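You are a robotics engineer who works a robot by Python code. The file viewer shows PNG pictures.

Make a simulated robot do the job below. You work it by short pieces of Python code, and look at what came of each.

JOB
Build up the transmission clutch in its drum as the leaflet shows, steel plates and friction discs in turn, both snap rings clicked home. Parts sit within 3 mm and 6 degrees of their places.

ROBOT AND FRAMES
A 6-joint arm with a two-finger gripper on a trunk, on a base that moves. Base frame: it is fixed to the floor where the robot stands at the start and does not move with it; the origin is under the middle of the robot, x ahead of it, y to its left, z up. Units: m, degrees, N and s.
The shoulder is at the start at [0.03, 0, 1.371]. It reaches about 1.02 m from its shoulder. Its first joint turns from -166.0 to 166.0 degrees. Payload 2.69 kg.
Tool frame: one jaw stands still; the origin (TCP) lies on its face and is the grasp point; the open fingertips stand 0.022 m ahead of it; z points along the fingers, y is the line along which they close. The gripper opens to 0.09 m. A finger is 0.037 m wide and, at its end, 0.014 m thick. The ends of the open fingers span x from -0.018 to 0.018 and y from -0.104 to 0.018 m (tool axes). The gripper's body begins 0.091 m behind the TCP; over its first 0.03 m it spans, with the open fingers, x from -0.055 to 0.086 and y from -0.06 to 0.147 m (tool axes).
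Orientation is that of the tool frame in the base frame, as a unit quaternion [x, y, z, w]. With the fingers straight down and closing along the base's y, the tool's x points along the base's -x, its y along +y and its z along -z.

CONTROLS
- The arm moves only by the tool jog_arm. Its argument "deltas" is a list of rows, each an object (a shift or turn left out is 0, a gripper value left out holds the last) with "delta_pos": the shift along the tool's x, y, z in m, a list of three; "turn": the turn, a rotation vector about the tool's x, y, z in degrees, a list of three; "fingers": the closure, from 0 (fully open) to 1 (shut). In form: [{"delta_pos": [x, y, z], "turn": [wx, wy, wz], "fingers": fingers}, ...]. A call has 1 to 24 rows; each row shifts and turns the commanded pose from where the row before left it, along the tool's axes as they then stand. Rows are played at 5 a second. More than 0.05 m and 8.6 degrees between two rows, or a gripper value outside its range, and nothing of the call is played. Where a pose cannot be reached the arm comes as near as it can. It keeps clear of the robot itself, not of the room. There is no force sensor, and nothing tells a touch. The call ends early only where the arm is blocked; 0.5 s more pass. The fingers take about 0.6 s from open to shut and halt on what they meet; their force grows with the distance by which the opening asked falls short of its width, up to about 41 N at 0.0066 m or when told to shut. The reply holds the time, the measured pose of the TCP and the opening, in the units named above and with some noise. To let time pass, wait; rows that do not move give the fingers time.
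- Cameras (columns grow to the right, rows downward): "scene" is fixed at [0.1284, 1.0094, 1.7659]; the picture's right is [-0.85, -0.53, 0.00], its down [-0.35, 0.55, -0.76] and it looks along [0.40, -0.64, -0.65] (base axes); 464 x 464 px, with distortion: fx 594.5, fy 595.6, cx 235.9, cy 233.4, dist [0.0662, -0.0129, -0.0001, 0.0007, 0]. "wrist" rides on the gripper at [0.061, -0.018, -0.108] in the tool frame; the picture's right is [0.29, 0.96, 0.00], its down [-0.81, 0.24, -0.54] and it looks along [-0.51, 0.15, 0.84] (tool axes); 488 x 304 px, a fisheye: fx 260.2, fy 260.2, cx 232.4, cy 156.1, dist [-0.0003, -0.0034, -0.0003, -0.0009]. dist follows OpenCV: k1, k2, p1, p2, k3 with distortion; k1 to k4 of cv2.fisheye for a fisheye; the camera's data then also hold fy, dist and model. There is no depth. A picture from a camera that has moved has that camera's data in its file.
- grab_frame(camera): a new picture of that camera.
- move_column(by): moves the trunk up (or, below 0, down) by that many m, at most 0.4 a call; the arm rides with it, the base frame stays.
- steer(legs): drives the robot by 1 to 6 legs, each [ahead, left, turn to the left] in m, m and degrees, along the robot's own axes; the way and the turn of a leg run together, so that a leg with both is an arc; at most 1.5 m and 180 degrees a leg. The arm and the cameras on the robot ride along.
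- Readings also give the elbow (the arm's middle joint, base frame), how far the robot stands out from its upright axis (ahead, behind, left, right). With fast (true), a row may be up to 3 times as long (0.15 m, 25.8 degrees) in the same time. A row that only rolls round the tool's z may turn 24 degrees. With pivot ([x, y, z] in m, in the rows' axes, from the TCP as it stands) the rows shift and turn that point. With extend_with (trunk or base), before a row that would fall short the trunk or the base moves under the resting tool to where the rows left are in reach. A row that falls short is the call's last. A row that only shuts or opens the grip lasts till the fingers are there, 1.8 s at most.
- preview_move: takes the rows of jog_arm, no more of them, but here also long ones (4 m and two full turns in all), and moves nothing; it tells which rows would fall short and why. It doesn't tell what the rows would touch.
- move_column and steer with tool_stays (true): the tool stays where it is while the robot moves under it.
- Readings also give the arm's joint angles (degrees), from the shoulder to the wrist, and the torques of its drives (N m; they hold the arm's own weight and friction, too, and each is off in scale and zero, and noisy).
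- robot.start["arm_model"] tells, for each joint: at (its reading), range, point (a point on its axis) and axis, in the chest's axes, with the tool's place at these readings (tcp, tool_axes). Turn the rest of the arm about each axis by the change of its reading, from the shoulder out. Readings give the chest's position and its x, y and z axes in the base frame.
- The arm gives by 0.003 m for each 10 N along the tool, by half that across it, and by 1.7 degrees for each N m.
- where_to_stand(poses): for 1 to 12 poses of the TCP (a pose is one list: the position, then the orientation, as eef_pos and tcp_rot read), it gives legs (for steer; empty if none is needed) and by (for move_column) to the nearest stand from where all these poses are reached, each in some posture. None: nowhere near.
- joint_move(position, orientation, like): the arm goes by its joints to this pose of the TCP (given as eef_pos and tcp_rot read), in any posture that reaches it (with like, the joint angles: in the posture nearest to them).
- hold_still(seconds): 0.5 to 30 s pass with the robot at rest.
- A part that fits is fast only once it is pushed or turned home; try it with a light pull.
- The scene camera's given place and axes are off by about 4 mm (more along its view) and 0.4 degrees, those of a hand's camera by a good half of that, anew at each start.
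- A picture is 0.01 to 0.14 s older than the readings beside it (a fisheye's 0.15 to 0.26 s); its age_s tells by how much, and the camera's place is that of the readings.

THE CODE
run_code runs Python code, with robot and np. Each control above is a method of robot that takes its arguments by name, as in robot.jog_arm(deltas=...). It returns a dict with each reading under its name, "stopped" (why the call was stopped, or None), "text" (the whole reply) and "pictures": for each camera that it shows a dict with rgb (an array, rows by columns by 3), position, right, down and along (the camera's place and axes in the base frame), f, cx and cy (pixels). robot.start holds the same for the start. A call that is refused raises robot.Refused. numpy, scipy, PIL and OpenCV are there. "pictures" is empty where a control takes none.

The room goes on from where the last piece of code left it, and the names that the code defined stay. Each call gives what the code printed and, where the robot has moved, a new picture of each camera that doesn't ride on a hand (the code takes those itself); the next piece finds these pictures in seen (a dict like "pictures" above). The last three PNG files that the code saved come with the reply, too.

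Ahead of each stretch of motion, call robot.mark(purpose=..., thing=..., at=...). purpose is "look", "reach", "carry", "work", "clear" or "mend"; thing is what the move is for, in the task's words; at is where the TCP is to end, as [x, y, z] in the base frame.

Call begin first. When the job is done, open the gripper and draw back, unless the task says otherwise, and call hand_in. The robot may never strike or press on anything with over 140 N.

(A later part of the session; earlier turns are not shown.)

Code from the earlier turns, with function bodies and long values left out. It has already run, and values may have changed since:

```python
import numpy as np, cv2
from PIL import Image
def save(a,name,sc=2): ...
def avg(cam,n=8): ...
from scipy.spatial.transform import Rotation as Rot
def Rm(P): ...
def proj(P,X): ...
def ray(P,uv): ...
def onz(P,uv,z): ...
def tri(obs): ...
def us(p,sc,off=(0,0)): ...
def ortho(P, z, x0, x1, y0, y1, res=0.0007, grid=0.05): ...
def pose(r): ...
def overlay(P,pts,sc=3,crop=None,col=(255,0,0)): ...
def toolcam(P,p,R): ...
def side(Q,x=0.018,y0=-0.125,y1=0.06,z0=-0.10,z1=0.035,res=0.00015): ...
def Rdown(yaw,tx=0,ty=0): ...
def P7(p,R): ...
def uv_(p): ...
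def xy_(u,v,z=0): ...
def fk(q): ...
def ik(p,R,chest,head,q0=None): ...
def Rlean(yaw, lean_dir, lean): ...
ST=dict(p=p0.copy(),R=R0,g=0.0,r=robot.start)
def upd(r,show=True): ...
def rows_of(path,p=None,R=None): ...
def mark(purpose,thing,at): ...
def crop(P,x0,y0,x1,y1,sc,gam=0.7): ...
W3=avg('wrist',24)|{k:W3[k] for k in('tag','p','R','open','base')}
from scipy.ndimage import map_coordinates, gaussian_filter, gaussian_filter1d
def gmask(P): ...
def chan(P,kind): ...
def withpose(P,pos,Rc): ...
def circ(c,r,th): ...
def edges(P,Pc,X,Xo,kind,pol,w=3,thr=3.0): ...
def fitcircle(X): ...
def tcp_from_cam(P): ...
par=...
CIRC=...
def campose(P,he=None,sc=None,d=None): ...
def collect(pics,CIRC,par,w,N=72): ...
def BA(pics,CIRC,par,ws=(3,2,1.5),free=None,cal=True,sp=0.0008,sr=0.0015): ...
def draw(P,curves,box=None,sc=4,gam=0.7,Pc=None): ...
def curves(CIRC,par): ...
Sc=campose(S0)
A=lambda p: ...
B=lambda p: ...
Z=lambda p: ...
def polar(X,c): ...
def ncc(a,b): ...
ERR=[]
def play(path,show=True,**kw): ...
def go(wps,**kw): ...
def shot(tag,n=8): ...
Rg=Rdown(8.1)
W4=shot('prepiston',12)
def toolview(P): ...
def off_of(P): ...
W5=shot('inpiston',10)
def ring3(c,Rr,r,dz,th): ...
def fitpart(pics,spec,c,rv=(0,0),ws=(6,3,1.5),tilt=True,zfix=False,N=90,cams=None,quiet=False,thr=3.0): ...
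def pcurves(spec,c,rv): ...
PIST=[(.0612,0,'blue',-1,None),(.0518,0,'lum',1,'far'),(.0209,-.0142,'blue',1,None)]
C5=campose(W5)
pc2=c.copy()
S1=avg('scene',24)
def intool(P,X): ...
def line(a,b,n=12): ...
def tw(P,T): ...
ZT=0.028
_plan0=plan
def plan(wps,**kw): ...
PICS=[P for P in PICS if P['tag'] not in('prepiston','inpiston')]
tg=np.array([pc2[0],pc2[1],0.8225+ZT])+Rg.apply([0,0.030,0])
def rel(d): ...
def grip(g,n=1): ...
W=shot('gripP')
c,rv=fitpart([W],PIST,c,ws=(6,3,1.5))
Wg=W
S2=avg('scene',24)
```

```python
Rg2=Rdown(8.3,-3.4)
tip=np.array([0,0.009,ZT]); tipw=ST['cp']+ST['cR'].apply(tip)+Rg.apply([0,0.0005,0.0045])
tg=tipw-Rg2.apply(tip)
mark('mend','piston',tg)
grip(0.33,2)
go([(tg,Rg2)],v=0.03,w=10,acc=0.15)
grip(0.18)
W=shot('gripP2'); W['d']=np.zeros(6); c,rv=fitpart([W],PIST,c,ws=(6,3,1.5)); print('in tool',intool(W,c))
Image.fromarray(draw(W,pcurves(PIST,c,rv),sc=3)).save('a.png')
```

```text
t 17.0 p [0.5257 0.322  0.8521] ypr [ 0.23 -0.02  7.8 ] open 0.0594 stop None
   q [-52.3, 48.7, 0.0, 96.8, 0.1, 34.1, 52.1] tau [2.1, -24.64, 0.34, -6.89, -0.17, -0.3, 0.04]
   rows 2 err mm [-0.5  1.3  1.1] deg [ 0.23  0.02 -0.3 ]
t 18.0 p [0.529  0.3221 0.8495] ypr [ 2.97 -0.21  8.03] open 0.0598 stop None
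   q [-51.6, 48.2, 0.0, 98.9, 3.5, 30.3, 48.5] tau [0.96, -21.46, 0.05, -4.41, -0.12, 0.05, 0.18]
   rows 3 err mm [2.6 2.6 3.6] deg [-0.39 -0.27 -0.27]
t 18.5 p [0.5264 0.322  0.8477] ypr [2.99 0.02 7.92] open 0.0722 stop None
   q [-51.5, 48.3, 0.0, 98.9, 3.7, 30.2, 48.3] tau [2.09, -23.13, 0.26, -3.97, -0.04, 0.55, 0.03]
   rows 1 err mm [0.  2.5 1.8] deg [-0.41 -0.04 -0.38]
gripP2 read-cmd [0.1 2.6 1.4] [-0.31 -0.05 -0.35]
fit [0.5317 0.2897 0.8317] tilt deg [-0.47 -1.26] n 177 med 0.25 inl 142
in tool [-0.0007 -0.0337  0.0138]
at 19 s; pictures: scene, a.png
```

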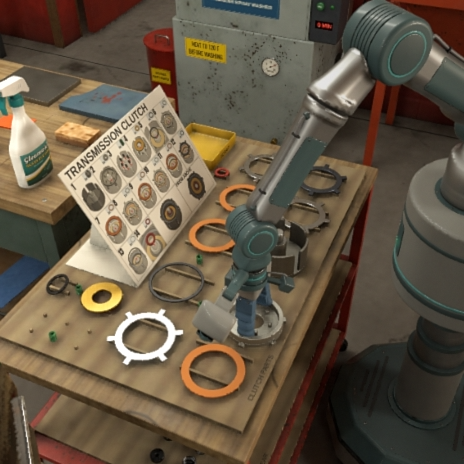

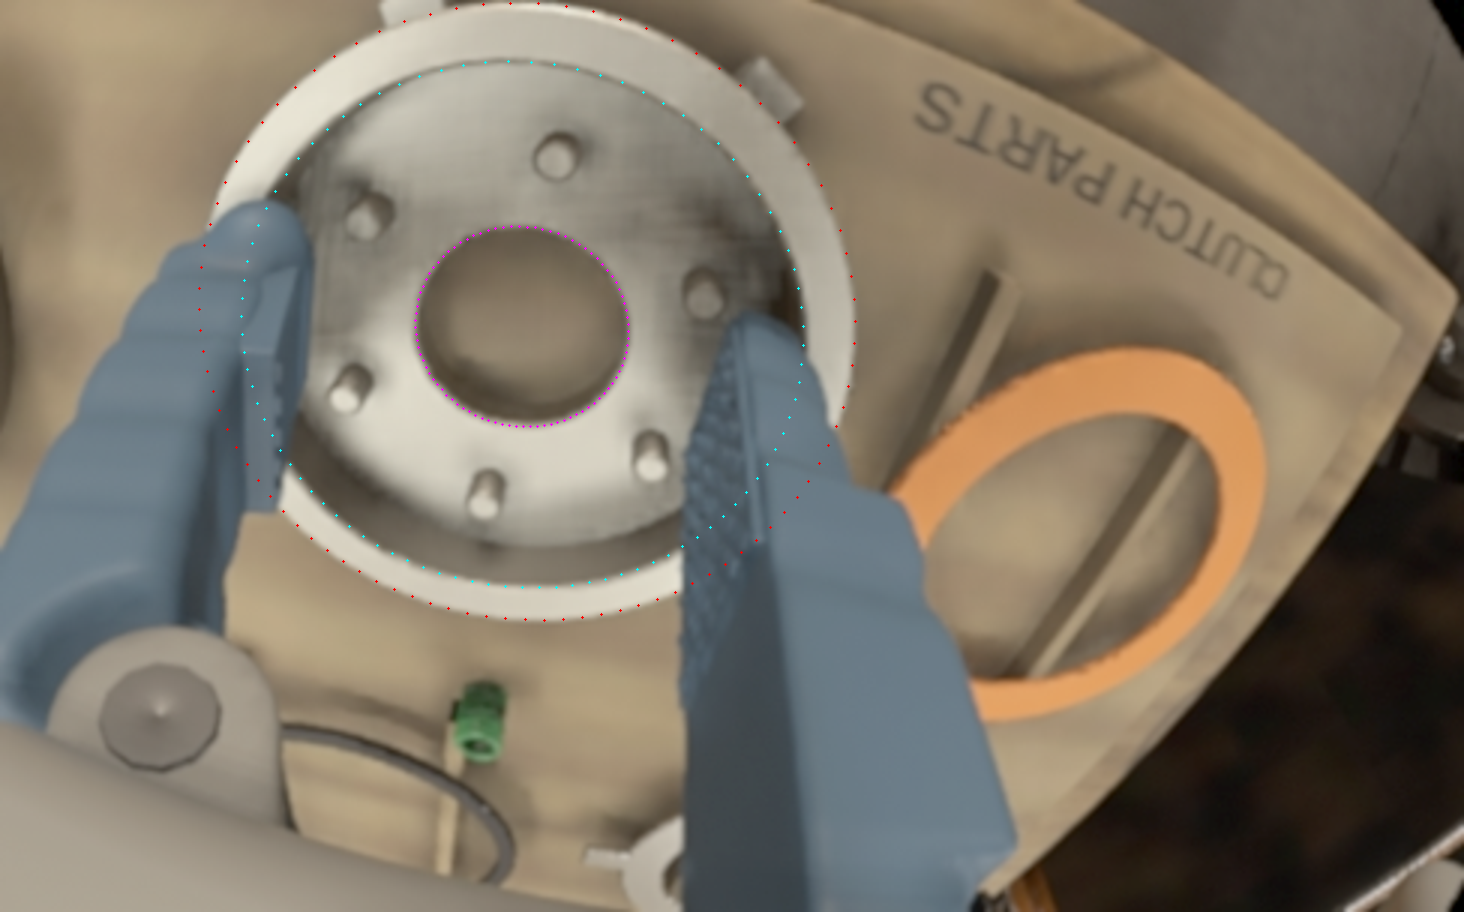

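```python
X,e=tri([(C5,us((330,257),3)),(Sc,us((625,297),16,(222,270)))]); print(intool(W5,X),e, np.linalg.norm(X-C5['position'])*17/260)
S3=avg('scene',24); S3['tag']='scene'; W['rgb']=avg('wrist',20)['rgb']
Image.fromarray(np.hstack([crop(W,45,45,135,175,7,0.8),crop(W5,65,45,155,175,7,0.8)])).save('a.png')
Image.fromarray(np.hstack([crop(S3,230,285,285,345,14),crop(S2,230,285,285,345,14)])).save('b.png')
```

```text
[ 0.0134 -0.0666  0.0068] [array([-0.38,  0.93]), array([0.18, 0.15])] 0.008809959351563493
at 19 s; pictures: a.png, b.png
```

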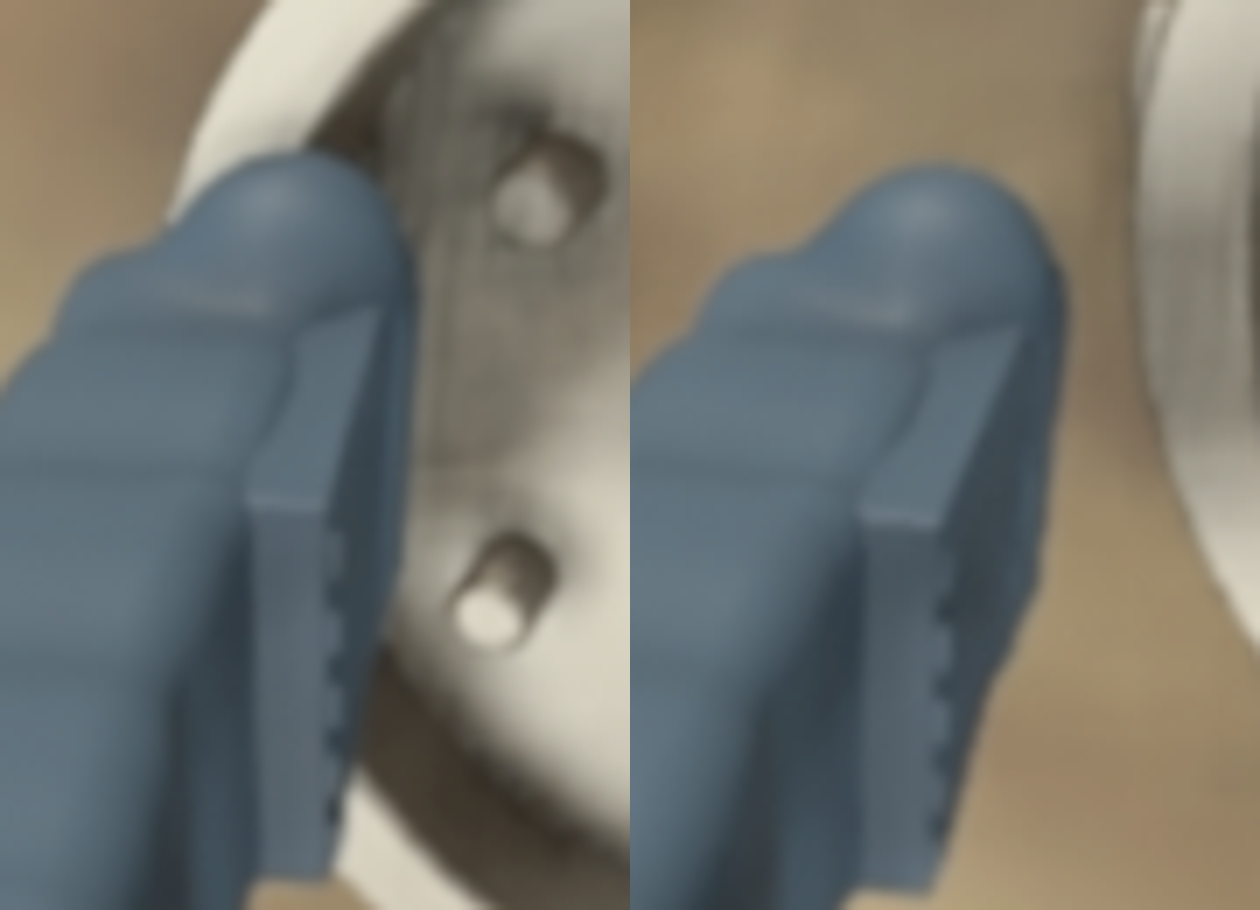

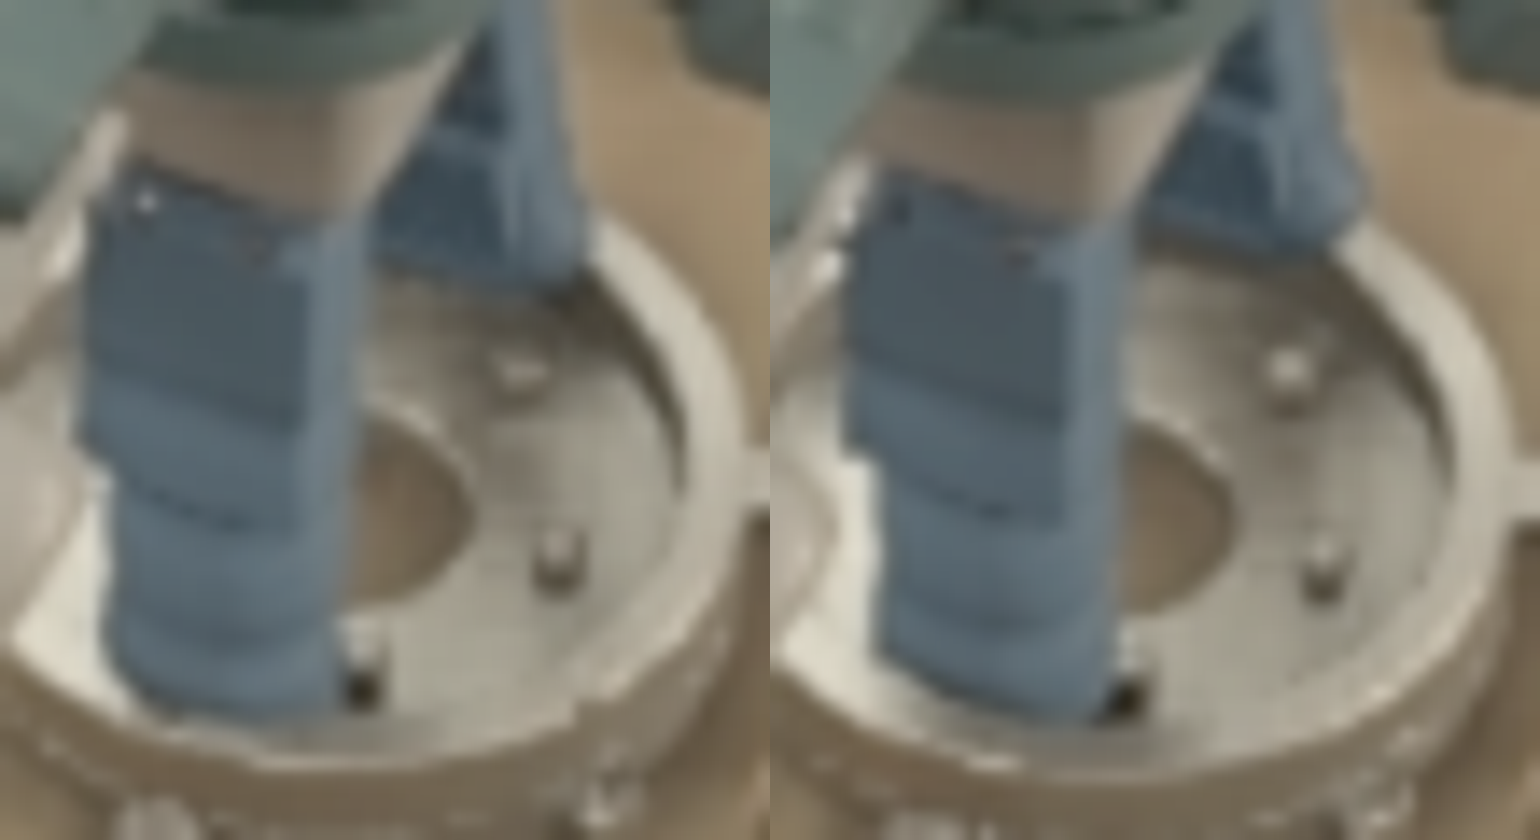

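```python
TV=toolview(W)
def bulbfit(P,guess):
    a=P['rgb'].astype(float); ch=(a[...,2]-a[...,0])/(a.sum(2)+1)*300; c=np.array(guess,float); r=17.
    for it in range(4):
        th=np.radians(np.linspace(-135,-5,27)); ts=np.arange(-5,5.01,.25); pts=[]
        for t in th:
            d=np.array([np.cos(t),np.sin(t)]); q=c+(r+ts)[:,None]*d; I=map_coordinates(ch,[q[:,1],q[:,0]],order=1); G=-gaussian_filter1d(I,3,order=1); pts.append(q[np.argmax(G)])
        rays=ray(TV,pts); s=np.linalg.lstsq(rays,np.ones(len(rays)),rcond=None)[0]; ca=1/np.linalg.norm(s); ax=s*ca
        c=proj(TV,TV['position']+ax*0.1)[0]; r=np.mean(np.linalg.norm(np.array(pts)-c,axis=1))
    return ax,np.degrees(np.arccos(ca)),c
BUL=[]
for P,g in((W3,(158,252)),(W4,(303,255)),(W5,(330,257)),([p for p in PICS if p['tag']=='prep2'][0],(352,260)),(Wg,(266,253))):
    ax,al,cc=bulbfit(P,us(g,3)); BUL.append((P['open'],ax,al))
    print(P['open'],cc.round(1),round(al,2),[ (TV['position']+ax*(x-TV['position'][0])/ax[0])[1:].round(4) for x in(0.010,0.012,0.014)],'r',round(np.sin(np.radians(al))*(0.012-TV['position'][0])/ax[0],4))
pv=ray(TV,us((160,714),3))[0]; print('pivot',[ (TV['position']+pv*(x-TV['position'][0])/pv[0]).round(4) for x in(0.017,0.02,0.023)])
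for x in(0.010,0.012,0.014):
    X=np.array([(TV['position']+ax*(x-TV['position'][0])/ax[0])[1:] for o,ax,al in BUL]); print(x,fitcircle(X),np.polyfit([b[0] for b in BUL],X[:,0],1))
```

```text
0.09 [50.5 87. ] 4.17 [array([-0.0977, -0.0013]), array([-0.0947, -0.0055]), array([-0.0916, -0.0096])] r 0.0101
0.0648 [99.6 85.9] 3.91 [array([-0.0748,  0.0126]), array([-0.0726,  0.0079]), array([-0.0704,  0.0033])] r 0.0094
0.0608 [107.3  86.6] 3.89 [array([-0.0707,  0.0139]), array([-0.0686,  0.0092]), array([-0.0666,  0.0045])] r 0.0094
0.0566 [115.2  84. ] 3.27 [array([-0.0686,  0.0199]), array([-0.0667,  0.0149]), array([-0.0647,  0.01  ])] r 0.0081
0.0716 [86.6 84.9] 3.9 [array([-0.0816,  0.0103]), array([-0.0792,  0.0057]), array([-0.0768,  0.0011])] r 0.0095
pivot [array([ 0.017 , -0.0422, -0.0824]), array([ 0.02  , -0.0406, -0.0842]), array([ 0.023 , -0.039 , -0.0859])]
0.01 (array([-0.0895,  0.0175]), np.float64(0.017856689951200308)) [-0.8963 -0.0171]
0.012 (array([-0.0868,  0.0127]), np.float64(0.017171725153013732)) [-0.8619 -0.0171]
0.014 (array([-0.0841,  0.0078]), np.float64(0.0164867603548264)) [-0.8275 -0.0171]
at 19 s; pictures: none, as the robot has not moved
```

```python
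Rg3=Rdown(8.3,-9.3)
tipw=ST['cp']+ST['cR'].apply(tip)+np.array([0,0,0.001])
tg=tipw-Rg3.apply(tip)
mark('mend','piston',tg)
go([(tg,Rg3,0.30)],v=0.03,w=8,acc=0.1,n=5)
grip(0.17)
W=shot('gripP3'); W['d']=np.zeros(6); c,rv=fitpart([W],PIST,c,ws=(6,3,1.5)); print('in tool',intool(W,c))
Image.fromarray(draw(W,pcurves(PIST,c,rv),sc=3)).save('a.png')
S4=avg('scene',16); Image.fromarray(np.hstack([crop(S4,230,285,285,345,14),crop(S3,230,285,285,345,14)])).save('b.png')
```

```text
t 19.7 p [0.5278 0.3176 0.8504] ypr [ 7.58 -0.06  7.81] open 0.0641 stop None
   q [-50.0, 46.9, 0.0, 102.3, 11.4, 25.4, 39.9] tau [1.64, -18.6, 0.01, -2.2, -0.09, -0.36, -0.05]
   rows 5 err mm [1.1 0.8 4.7] deg [-1.7  -0.3  -0.49]
t 21.3 p [0.5289 0.3192 0.8493] ypr [ 8.61 -0.14  7.92] open 0.0709 stop None
   q [-49.9, 46.8, 0.0, 102.9, 13.4, 24.0, 37.8] tau [2.74, -20.17, 0.23, -2.67, -0.28, 0.22, 0.02]
   rows 1 err mm [2.2 2.4 3.6] deg [-0.66 -0.23 -0.38]
gripP3 read-cmd [1.7 2.2 3.7] [-0.64 -0.28 -0.31]
fit [0.5336 0.287  0.8325] tilt deg [-0.44 -1.22] n 177 med 0.24 inl 138
in tool [-0.0007 -0.0346  0.0118]
at 21 s; pictures: scene, a.png, b.png
```

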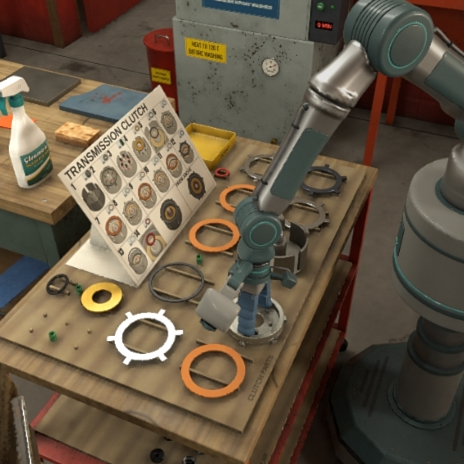

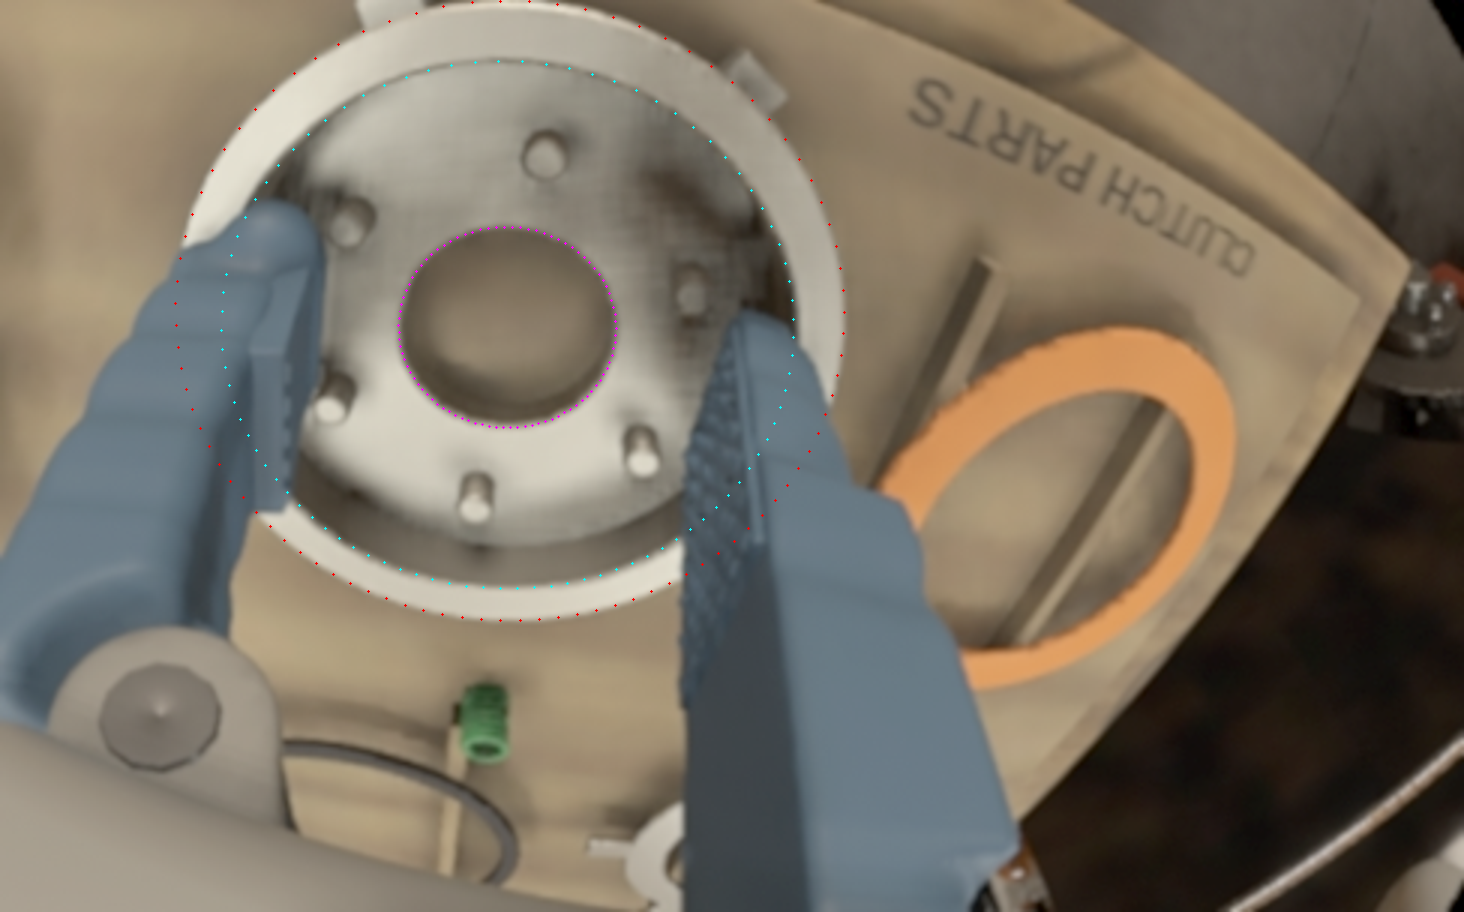

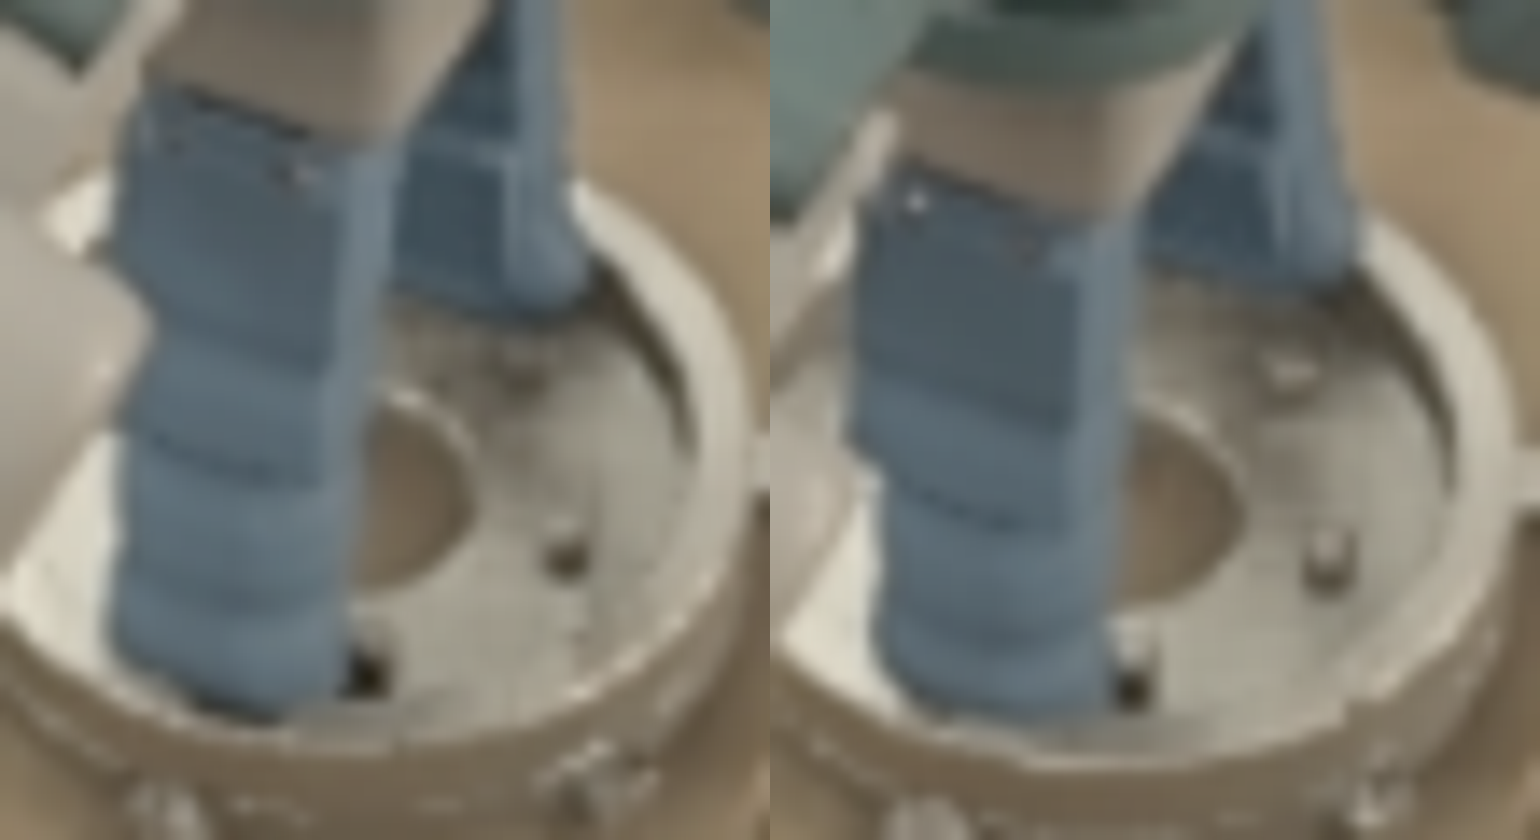

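```python
mark('carry','piston',[0.582,0.124,0.86])
go([(ST['cp']+[0,0,0.02],)],v=0.05,acc=0.2)
W=shot('liftP'); W['d']=np.zeros(6); c,rv=fitpart([W],PIST,tw(W,[-0.0007,-0.0346,0.0118]),ws=(8,5,3,1.5)); print('in tool',intool(W,c))
Image.fromarray(draw(W,pcurves(PIST,c,rv),sc=3)).save('a.png')
```

```text
t 22.4 p [0.5255 0.3168 0.8638] ypr [ 9.53 -0.21  8.04] open 0.0709 stop None
   q [-49.7, 44.7, 0.0, 104.2, 15.0, 24.3, 36.1] tau [-0.02, -27.79, -0.52, -8.58, 0.21, -0.14, 0.05]
   rows 4 err mm [-1.2 -0.  -1.9] deg [ 0.26 -0.18 -0.26]
liftP read-cmd [-1.  -0.2 -1.8] [ 0.27 -0.14 -0.16]
fit [0.531  0.2847 0.8464] tilt deg [ 0.62 -1.28] n 176 med 0.23 inl 137
in tool [-0.0007 -0.0349  0.0119]
at 22 s; pictures: scene, a.png
```

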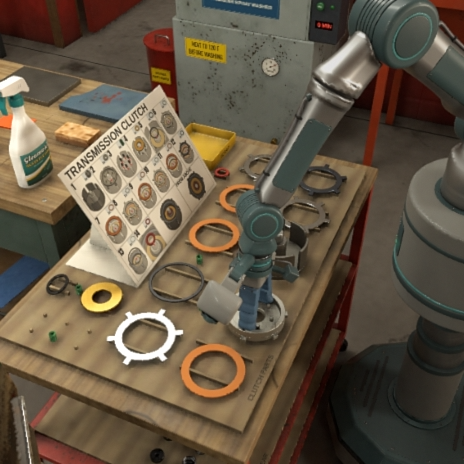

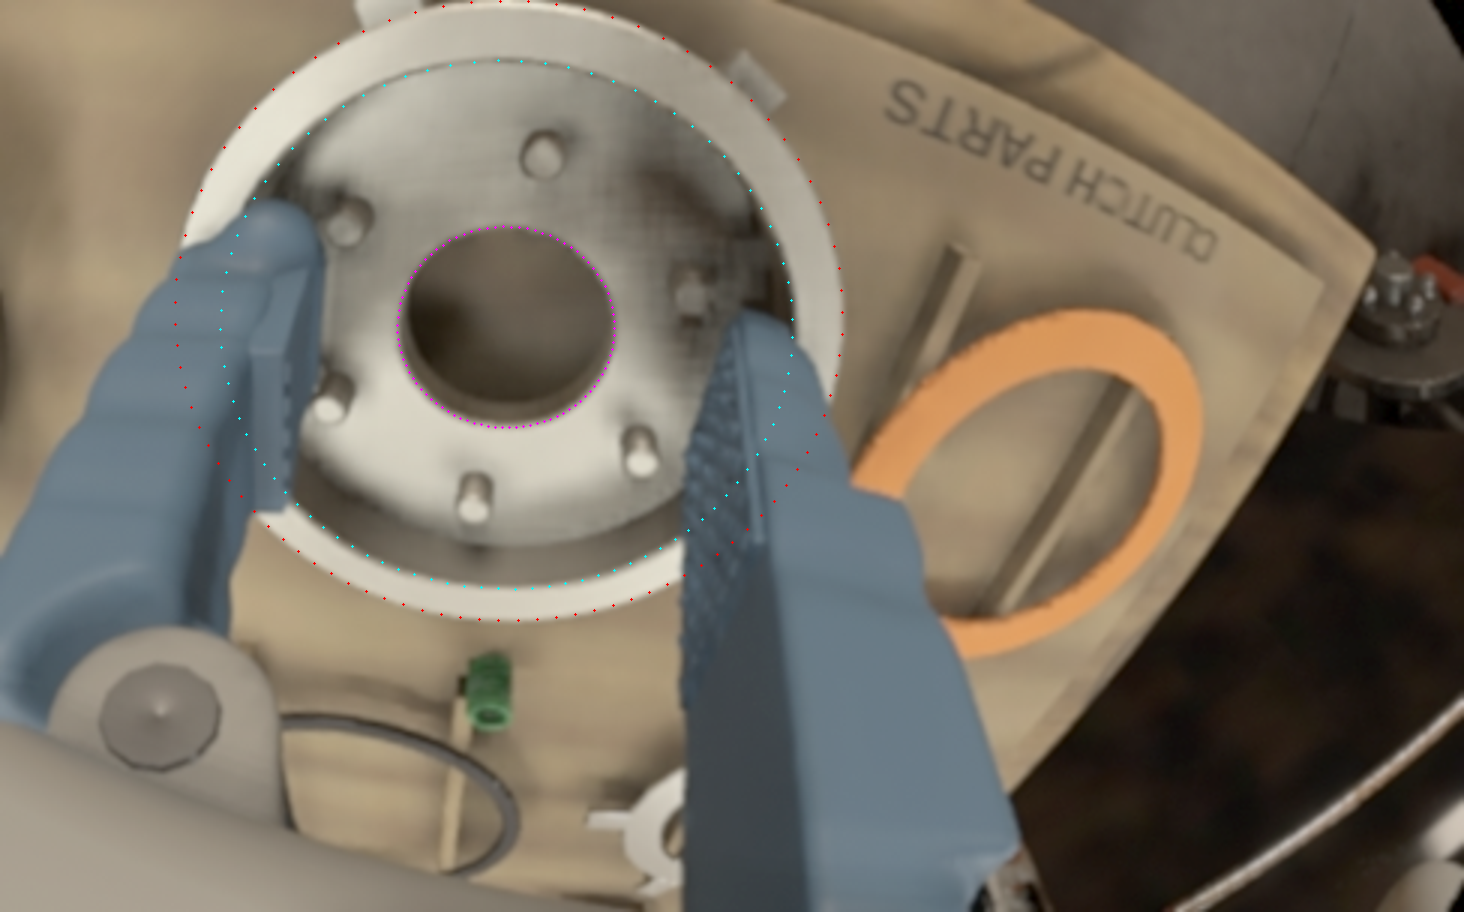

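```python
Wf=[p for p in PICS if p['tag']=='gripP3'][0]
c,_=fitpart([Wf],PIST,[0.5336,0.287,0.8324],ws=(3,1.5),tilt=False); 
hP=intool(Wf,c); RP=Wf['Re'].inv()   # piston centre and orientation in the tool
X=onz(campose(Wf),[us(a,3) for a in[(544,156),(692,296),(643,458),(475,507),(330,407),(348,226)]],c[2]-0.0075); pa=polar(X,c); print(pa.T,fitcircle(X),hP)
yawP=np.mean((pa[:,1]-8+30)%60-30)+8; print('pins at',yawP)
hP=hP+np.array([0,-0.0003,0])
Rt=Rot.from_euler('z',8.15-yawP,degrees=True)*Wf['Re']      # actual tool orientation wanted
Rcmd=Rot.from_rotvec(-np.radians([0.27,-0.14,-0.2]))*Rt
D=np.array([par['dx'],par['dy'],0.0])
tg=D+[0,0,0.921]-Rt.apply(hP)-np.array([-0.0003,0.0003,-0.0015])
go([(np.r_[ST['cp'][:2]*0.9+tg[:2]*0.1,tg[2]+0.012],Rcmd),(tg+[0,0,0.012],),(tg,)],v=0.14,acc=0.3,blend=0.02)
W=shot('aboveP'); W['d']=np.zeros(6)
c,rv=fitpart([W],PIST,tw(W,hP),ws=(3,1.5),tilt=False); print('in tool',intool(W,c))
Image.fromarray(draw(W,pcurves(PIST,c,rv)+curves(CIRC[9:],par),sc=3)).save('a.png')
S4=avg('scene',16); Image.fromarray(draw(S4,curves(CIRC[9:11],par)+pcurves(PIST[:1],c,rv),(235,185,325,290),10)).save('b.png')
```

```text
fit [0.5336 0.2868 0.8335] tilt deg [-0. -0.] n 179 med 0.32 inl 121
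[[  36.    35.3   36.    36.7   36.5   35.8]
 [-171.8  127.1   67.6    7.8  -51.7 -112.3]] (array([0.5341, 0.2866]), np.float64(0.03606009334225676)) [-0.0006 -0.0347  0.0108]
pins at 7.78333333333333
t 25.5 p [0.5822 0.1232 0.934 ] ypr [9.09 0.   8.63] open 0.0709 stop None
   q [-29.6, 27.4, 0.0, 124.0, 18.7, 25.2, 12.1] tau [0.71, -21.22, -0.19, -7.78, 0.28, -0.18, 0.08]
   rows 13 err mm [ 0.9  0.9 -4.5] deg [0.7  0.12 0.07]
aboveP read-cmd [ 1.2  0.2 -4. ] [0.65 0.09 0.12]
fit [0.5882 0.0902 0.9182] tilt deg [-0. -0.] n 175 med 0.3 inl 123
in tool [-0.0008 -0.0349  0.0108]
at 26 s; pictures: scene, a.png, b.png
```

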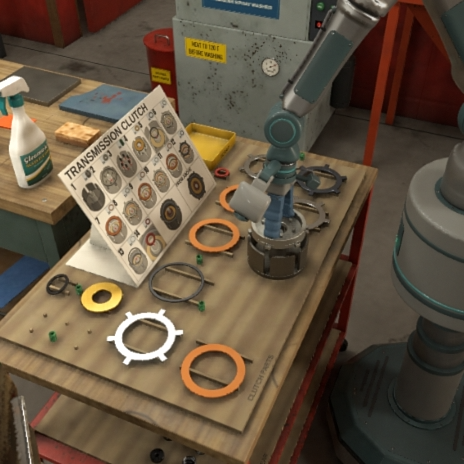

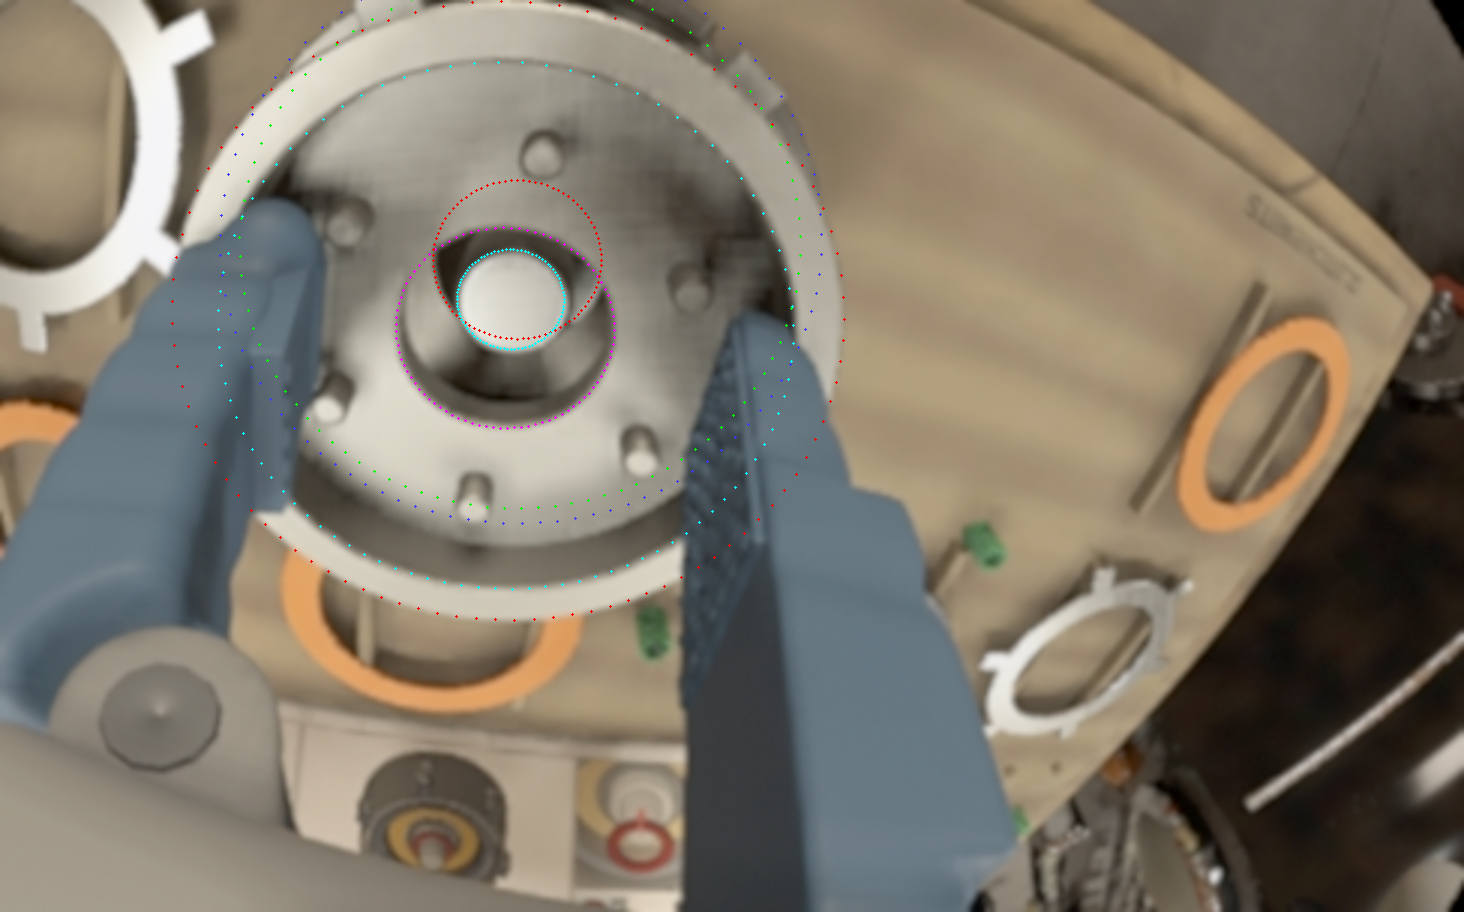

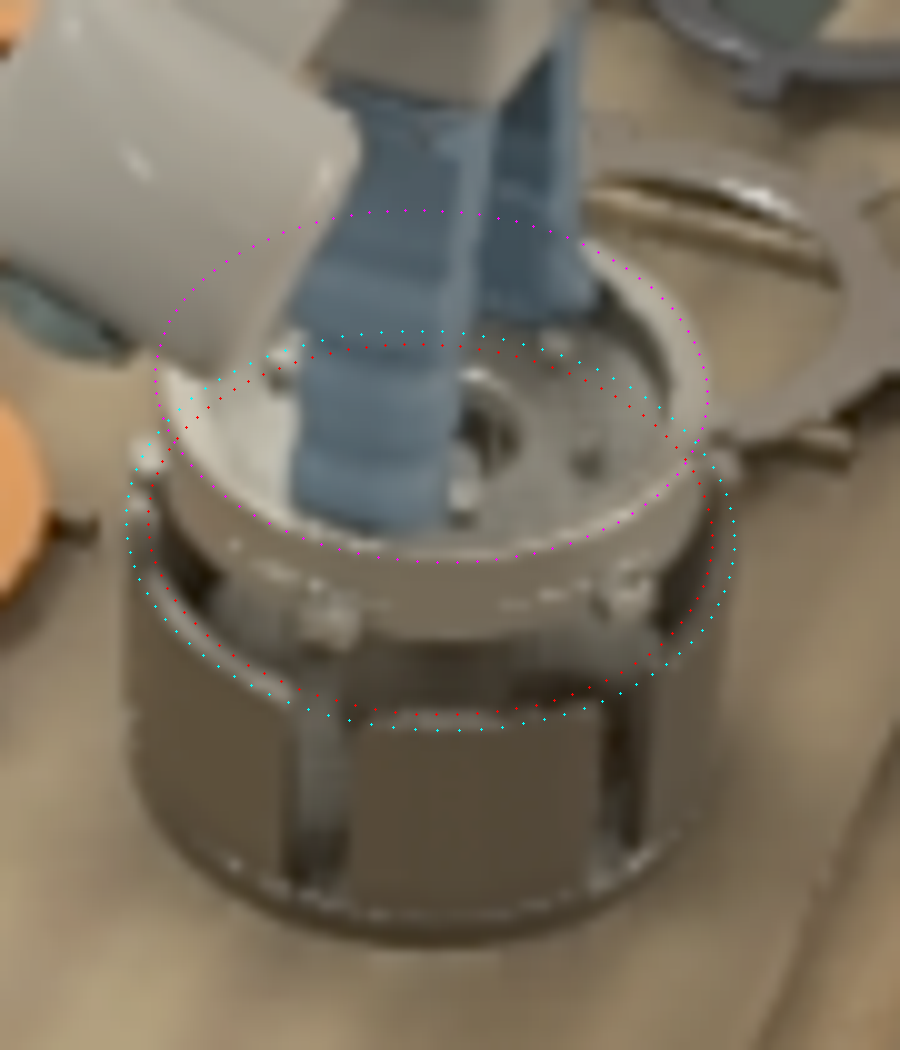

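```python
TOP=[(.0109,0,'lum',-1,None)]
def hubfit(W,ws=(3,1.5)):
    h,_=fitpart([W],TOP,[par['dx'],par['dy'],par['tz']],ws=ws,tilt=False,zfix=True); return h
h=hubfit(W); dxy=np.r_[(h-c)[:2],0]; print('hub-piston',dxy*1000)
Rc2=Rot.from_rotvec(np.radians([-0.35,-0.1,-0.3]))*ST['cR']
pcw=ST['cp']+ST['cR'].apply(hP)+dxy
tg=pcw-Rc2.apply(hP)
mark('carry','piston',tg-[0,0,.076])
go([(tg-[0,0,0.008],Rc2),(tg-[0,0,0.036],)],v=0.035,acc=0.15,blend=0.005)
W=shot('midP'); W['d']=np.zeros(6)
c,rv=fitpart([W],PIST[:2],tw(W,hP),ws=(3,1.5),tilt=False); print('in tool',intool(W,c)); h=hubfit(W); print('hub-piston',(h-c)*1000)
Image.fromarray(draw(W,pcurves(PIST,c,rv)+curves(CIRC[9:],par),sc=3)).save('a.png')
```

```text
fit [0.5869 0.0907 0.8918] tilt deg [ 0. -0.] n 90 med 0.18 inl 90
hub-piston [-1.3464  0.4709  0.    ]
t 27.3 p [0.5796 0.1232 0.9007] ypr [8.17 0.11 8.17] open 0.0709 stop None
   q [-30.2, 32.0, 0.0, 124.0, 20.3, 21.1, 11.1] tau [-0.18, -22.43, -0.36, -6.3, 0.14, -0.21, 0.05]
   rows 7 err mm [-0.5  0.3 -1.6] deg [ 0.13  0.19 -0.09]
midP read-cmd [-0.5  0.4 -2. ] [ 0.13  0.2  -0.08]
fit [0.5851 0.0906 0.8842] tilt deg [-0. -0.] n 89 med 0.4 inl 58
in tool [-0.0008 -0.035   0.0112]
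fit [0.5847 0.0912 0.8918] tilt deg [-0.  0.] n 82 med 0.21 inl 74
hub-piston [-0.4128  0.5575  7.6055]
at 27 s; pictures: scene, a.png
```

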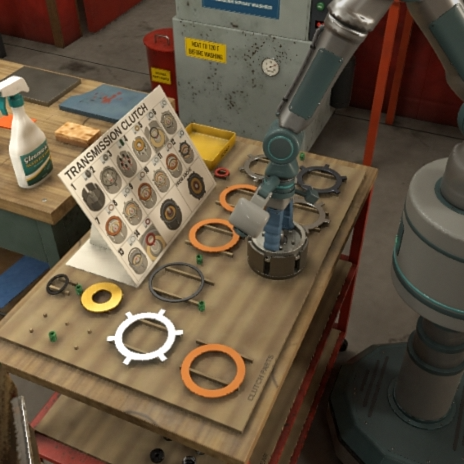

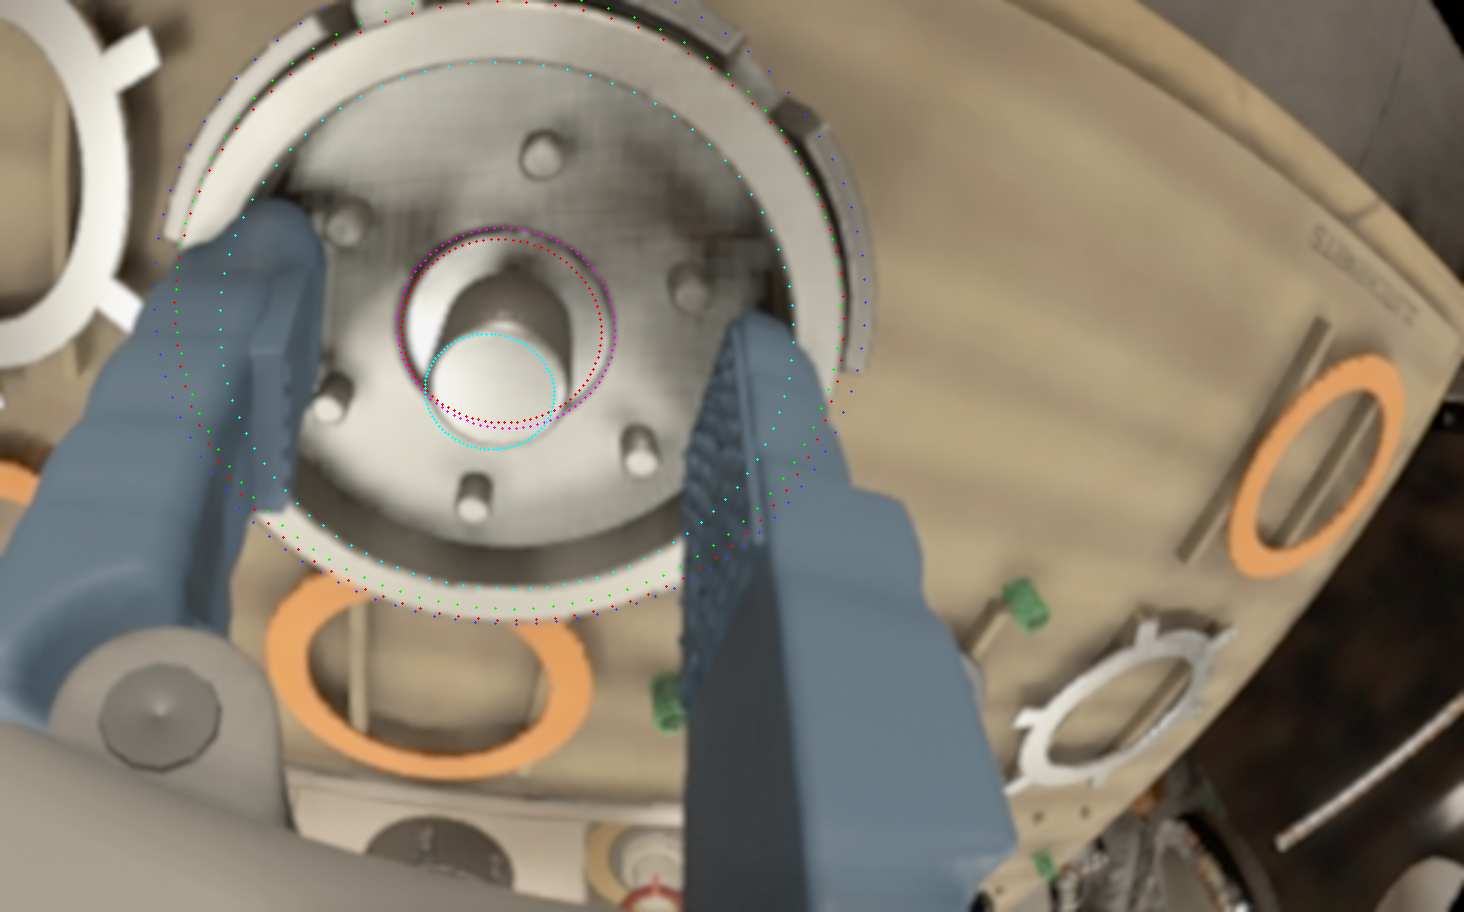

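```python
go([(ST['cp']+[-0.0003,0.0003,-0.047],)],v=0.035,acc=0.12)
W=shot('seatP'); W['d']=np.zeros(6)
c,rv=fitpart([W],PIST[1:2],tw(W,hP),ws=(3,1.5),tilt=False); print('in tool',intool(W,c)); h=hubfit(W); print('hub-piston',(h-c)*1000, tw(W,hP))
Image.fromarray(draw(W,pcurves(PIST,tw(W,hP),rv)+curves(CIRC[9:],par),sc=3)).save('a.png')
S4=avg('scene',16); Image.fromarray(crop(S4,235,195,325,290,10)).save('b.png')
```

```text
t 29.4 p [0.5796 0.1235 0.8605] ypr [ 8.16 -0.11  8.04] open 0.0709 stop None
   q [-30.3, 37.6, 0.0, 123.4, 26.0, 16.4, 5.2] tau [1.04, -15.29, -0.15, -4.93, 0.12, -0.72, -0.12]
   rows 9 err mm [-0.2  0.3  5.2] deg [ 0.14 -0.03 -0.22]
seatP read-cmd [-0.2  0.1  5.2] [ 0.15  0.04 -0.14]
fit [0.5846 0.09   0.8462] tilt deg [-0. -0.] n 26 med 0.31 inl 17
in tool [-0.0002 -0.0353  0.0093]
fit [0.5875 0.0906 0.8918] tilt deg [ 0. -0.] n 78 med 0.49 inl 41
hub-piston [ 2.9689  0.5256 45.6175] [0.5849 0.0906 0.8447]
at 29 s; pictures: scene, a.png, b.png
```

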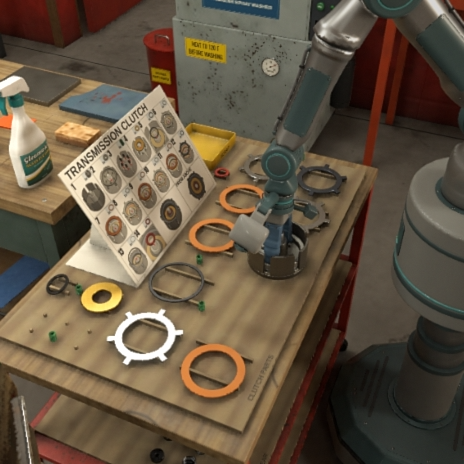

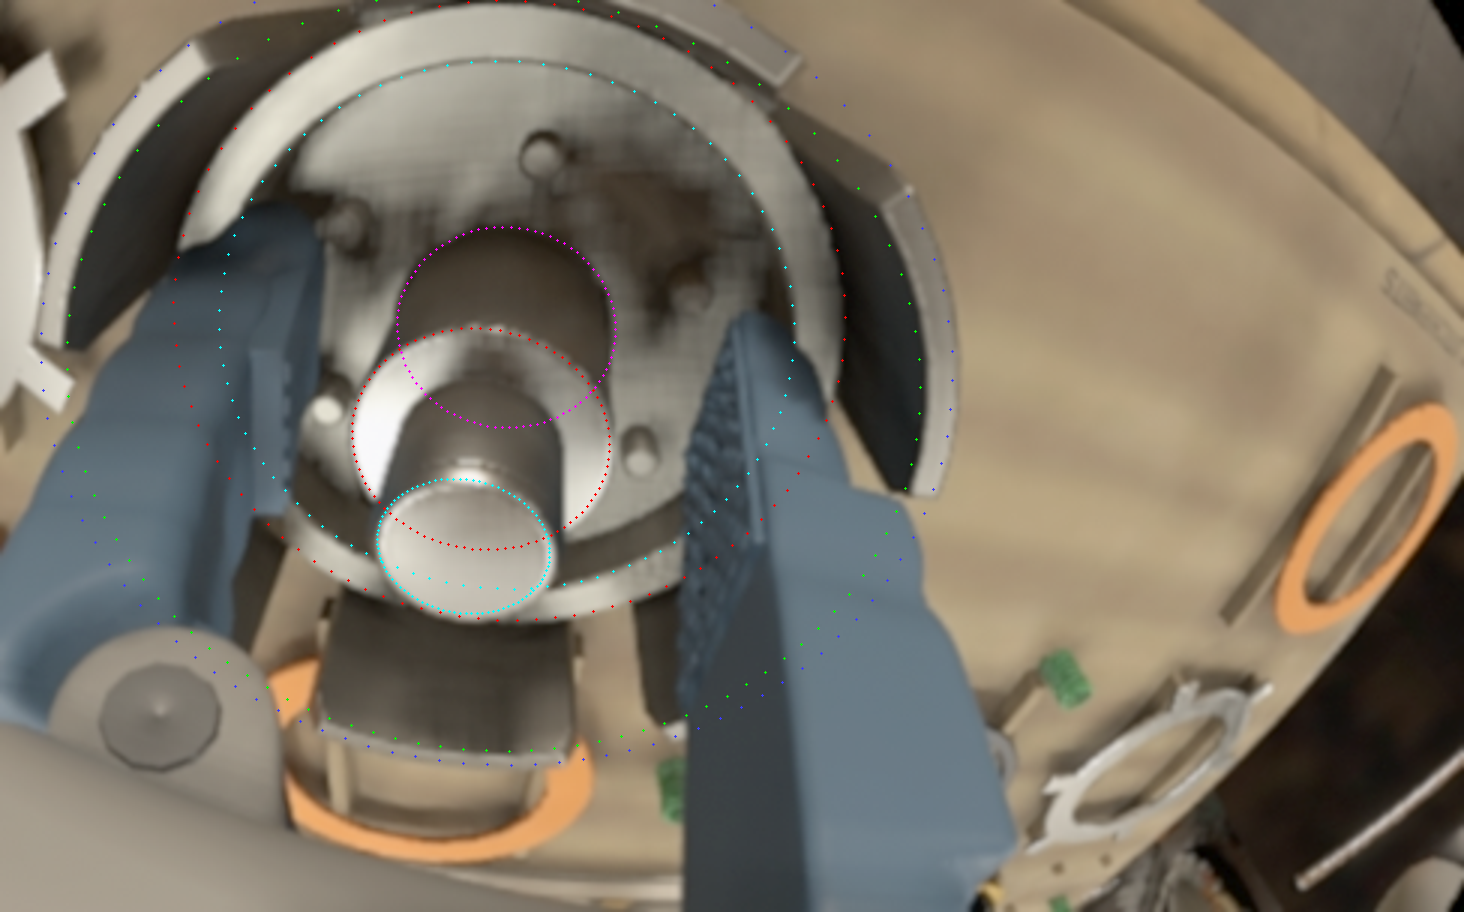

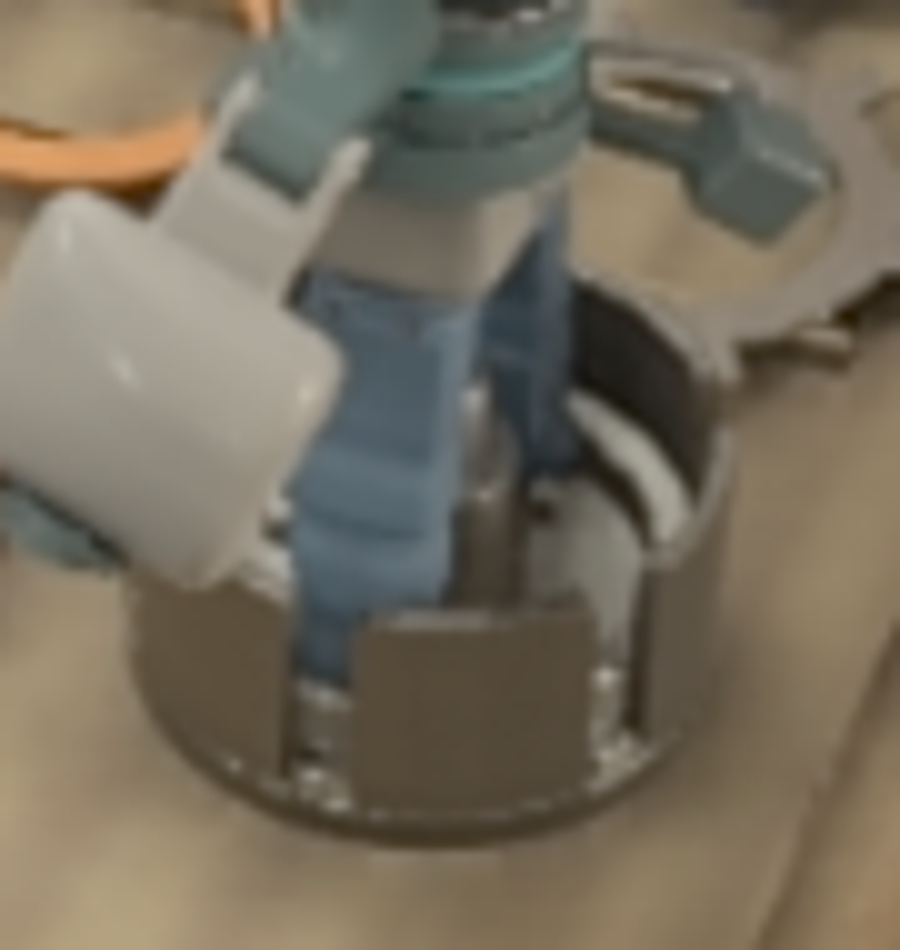

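```python
mark('clear','piston',ST['cp']+[0,0,0.09])
p=ST['cp'].copy()
path=[(p+[0,0,0.004],ST['cR'],0.17),(p+[0,-0.001,0.006],ST['cR'],0.29),(p+[0,-0.002,0.007],ST['cR'],0.29),(p+[0,-0.002,0.009],ST['cR'],0.29)]
ST['g']=0.29
path+=plan([(p+[0,-0.002,0.065],),(p+[0.005,0.015,0.092],Rdown(8))],p=path[-1][0],R=ST['cR'],v=0.1,acc=0.25,blend=0.01)
play(path)
W=shot('afterP',12); W['d']=np.zeros(6)
h=hubfit(W); c,rv=fitpart([W],PIST[1:2],[h[0],h[1],0.8435],ws=(3,1.5),tilt=False)
Image.fromarray(draw(W,pcurves(PIST[:2],c,rv)+curves(CIRC[9:],par),sc=3)).save('a.png')
S4=avg('scene',16); S4['tag']='scene_p'; Image.fromarray(draw(S4,pcurves(PIST[:2],c,rv),(235,195,325,290),10)).save('b.png')
```

```text
t 32.0 p [0.5858 0.1388 0.9484] ypr [0.14 0.33 8.02] open 0.0643 stop None
   q [-34.7, 28.7, 0.0, 117.8, 0.2, 33.5, 34.3] tau [0.79, -21.53, -0.05, -6.5, 0.21, -0.2, 0.01]
   rows 11 err mm [1.  0.6 1.1] deg [0.09 0.35 0.02]
afterP read-cmd [1.1 0.4 0.2] [0.07 0.26 0.04]
fit [0.5874 0.0907 0.8918] tilt deg [0. 0.] n 90 med 0.27 inl 58
fit [0.586  0.0899 0.8473] tilt deg [ 0. -0.] n 66 med 0.2 inl 62
at 32 s; pictures: scene, a.png, b.png
```

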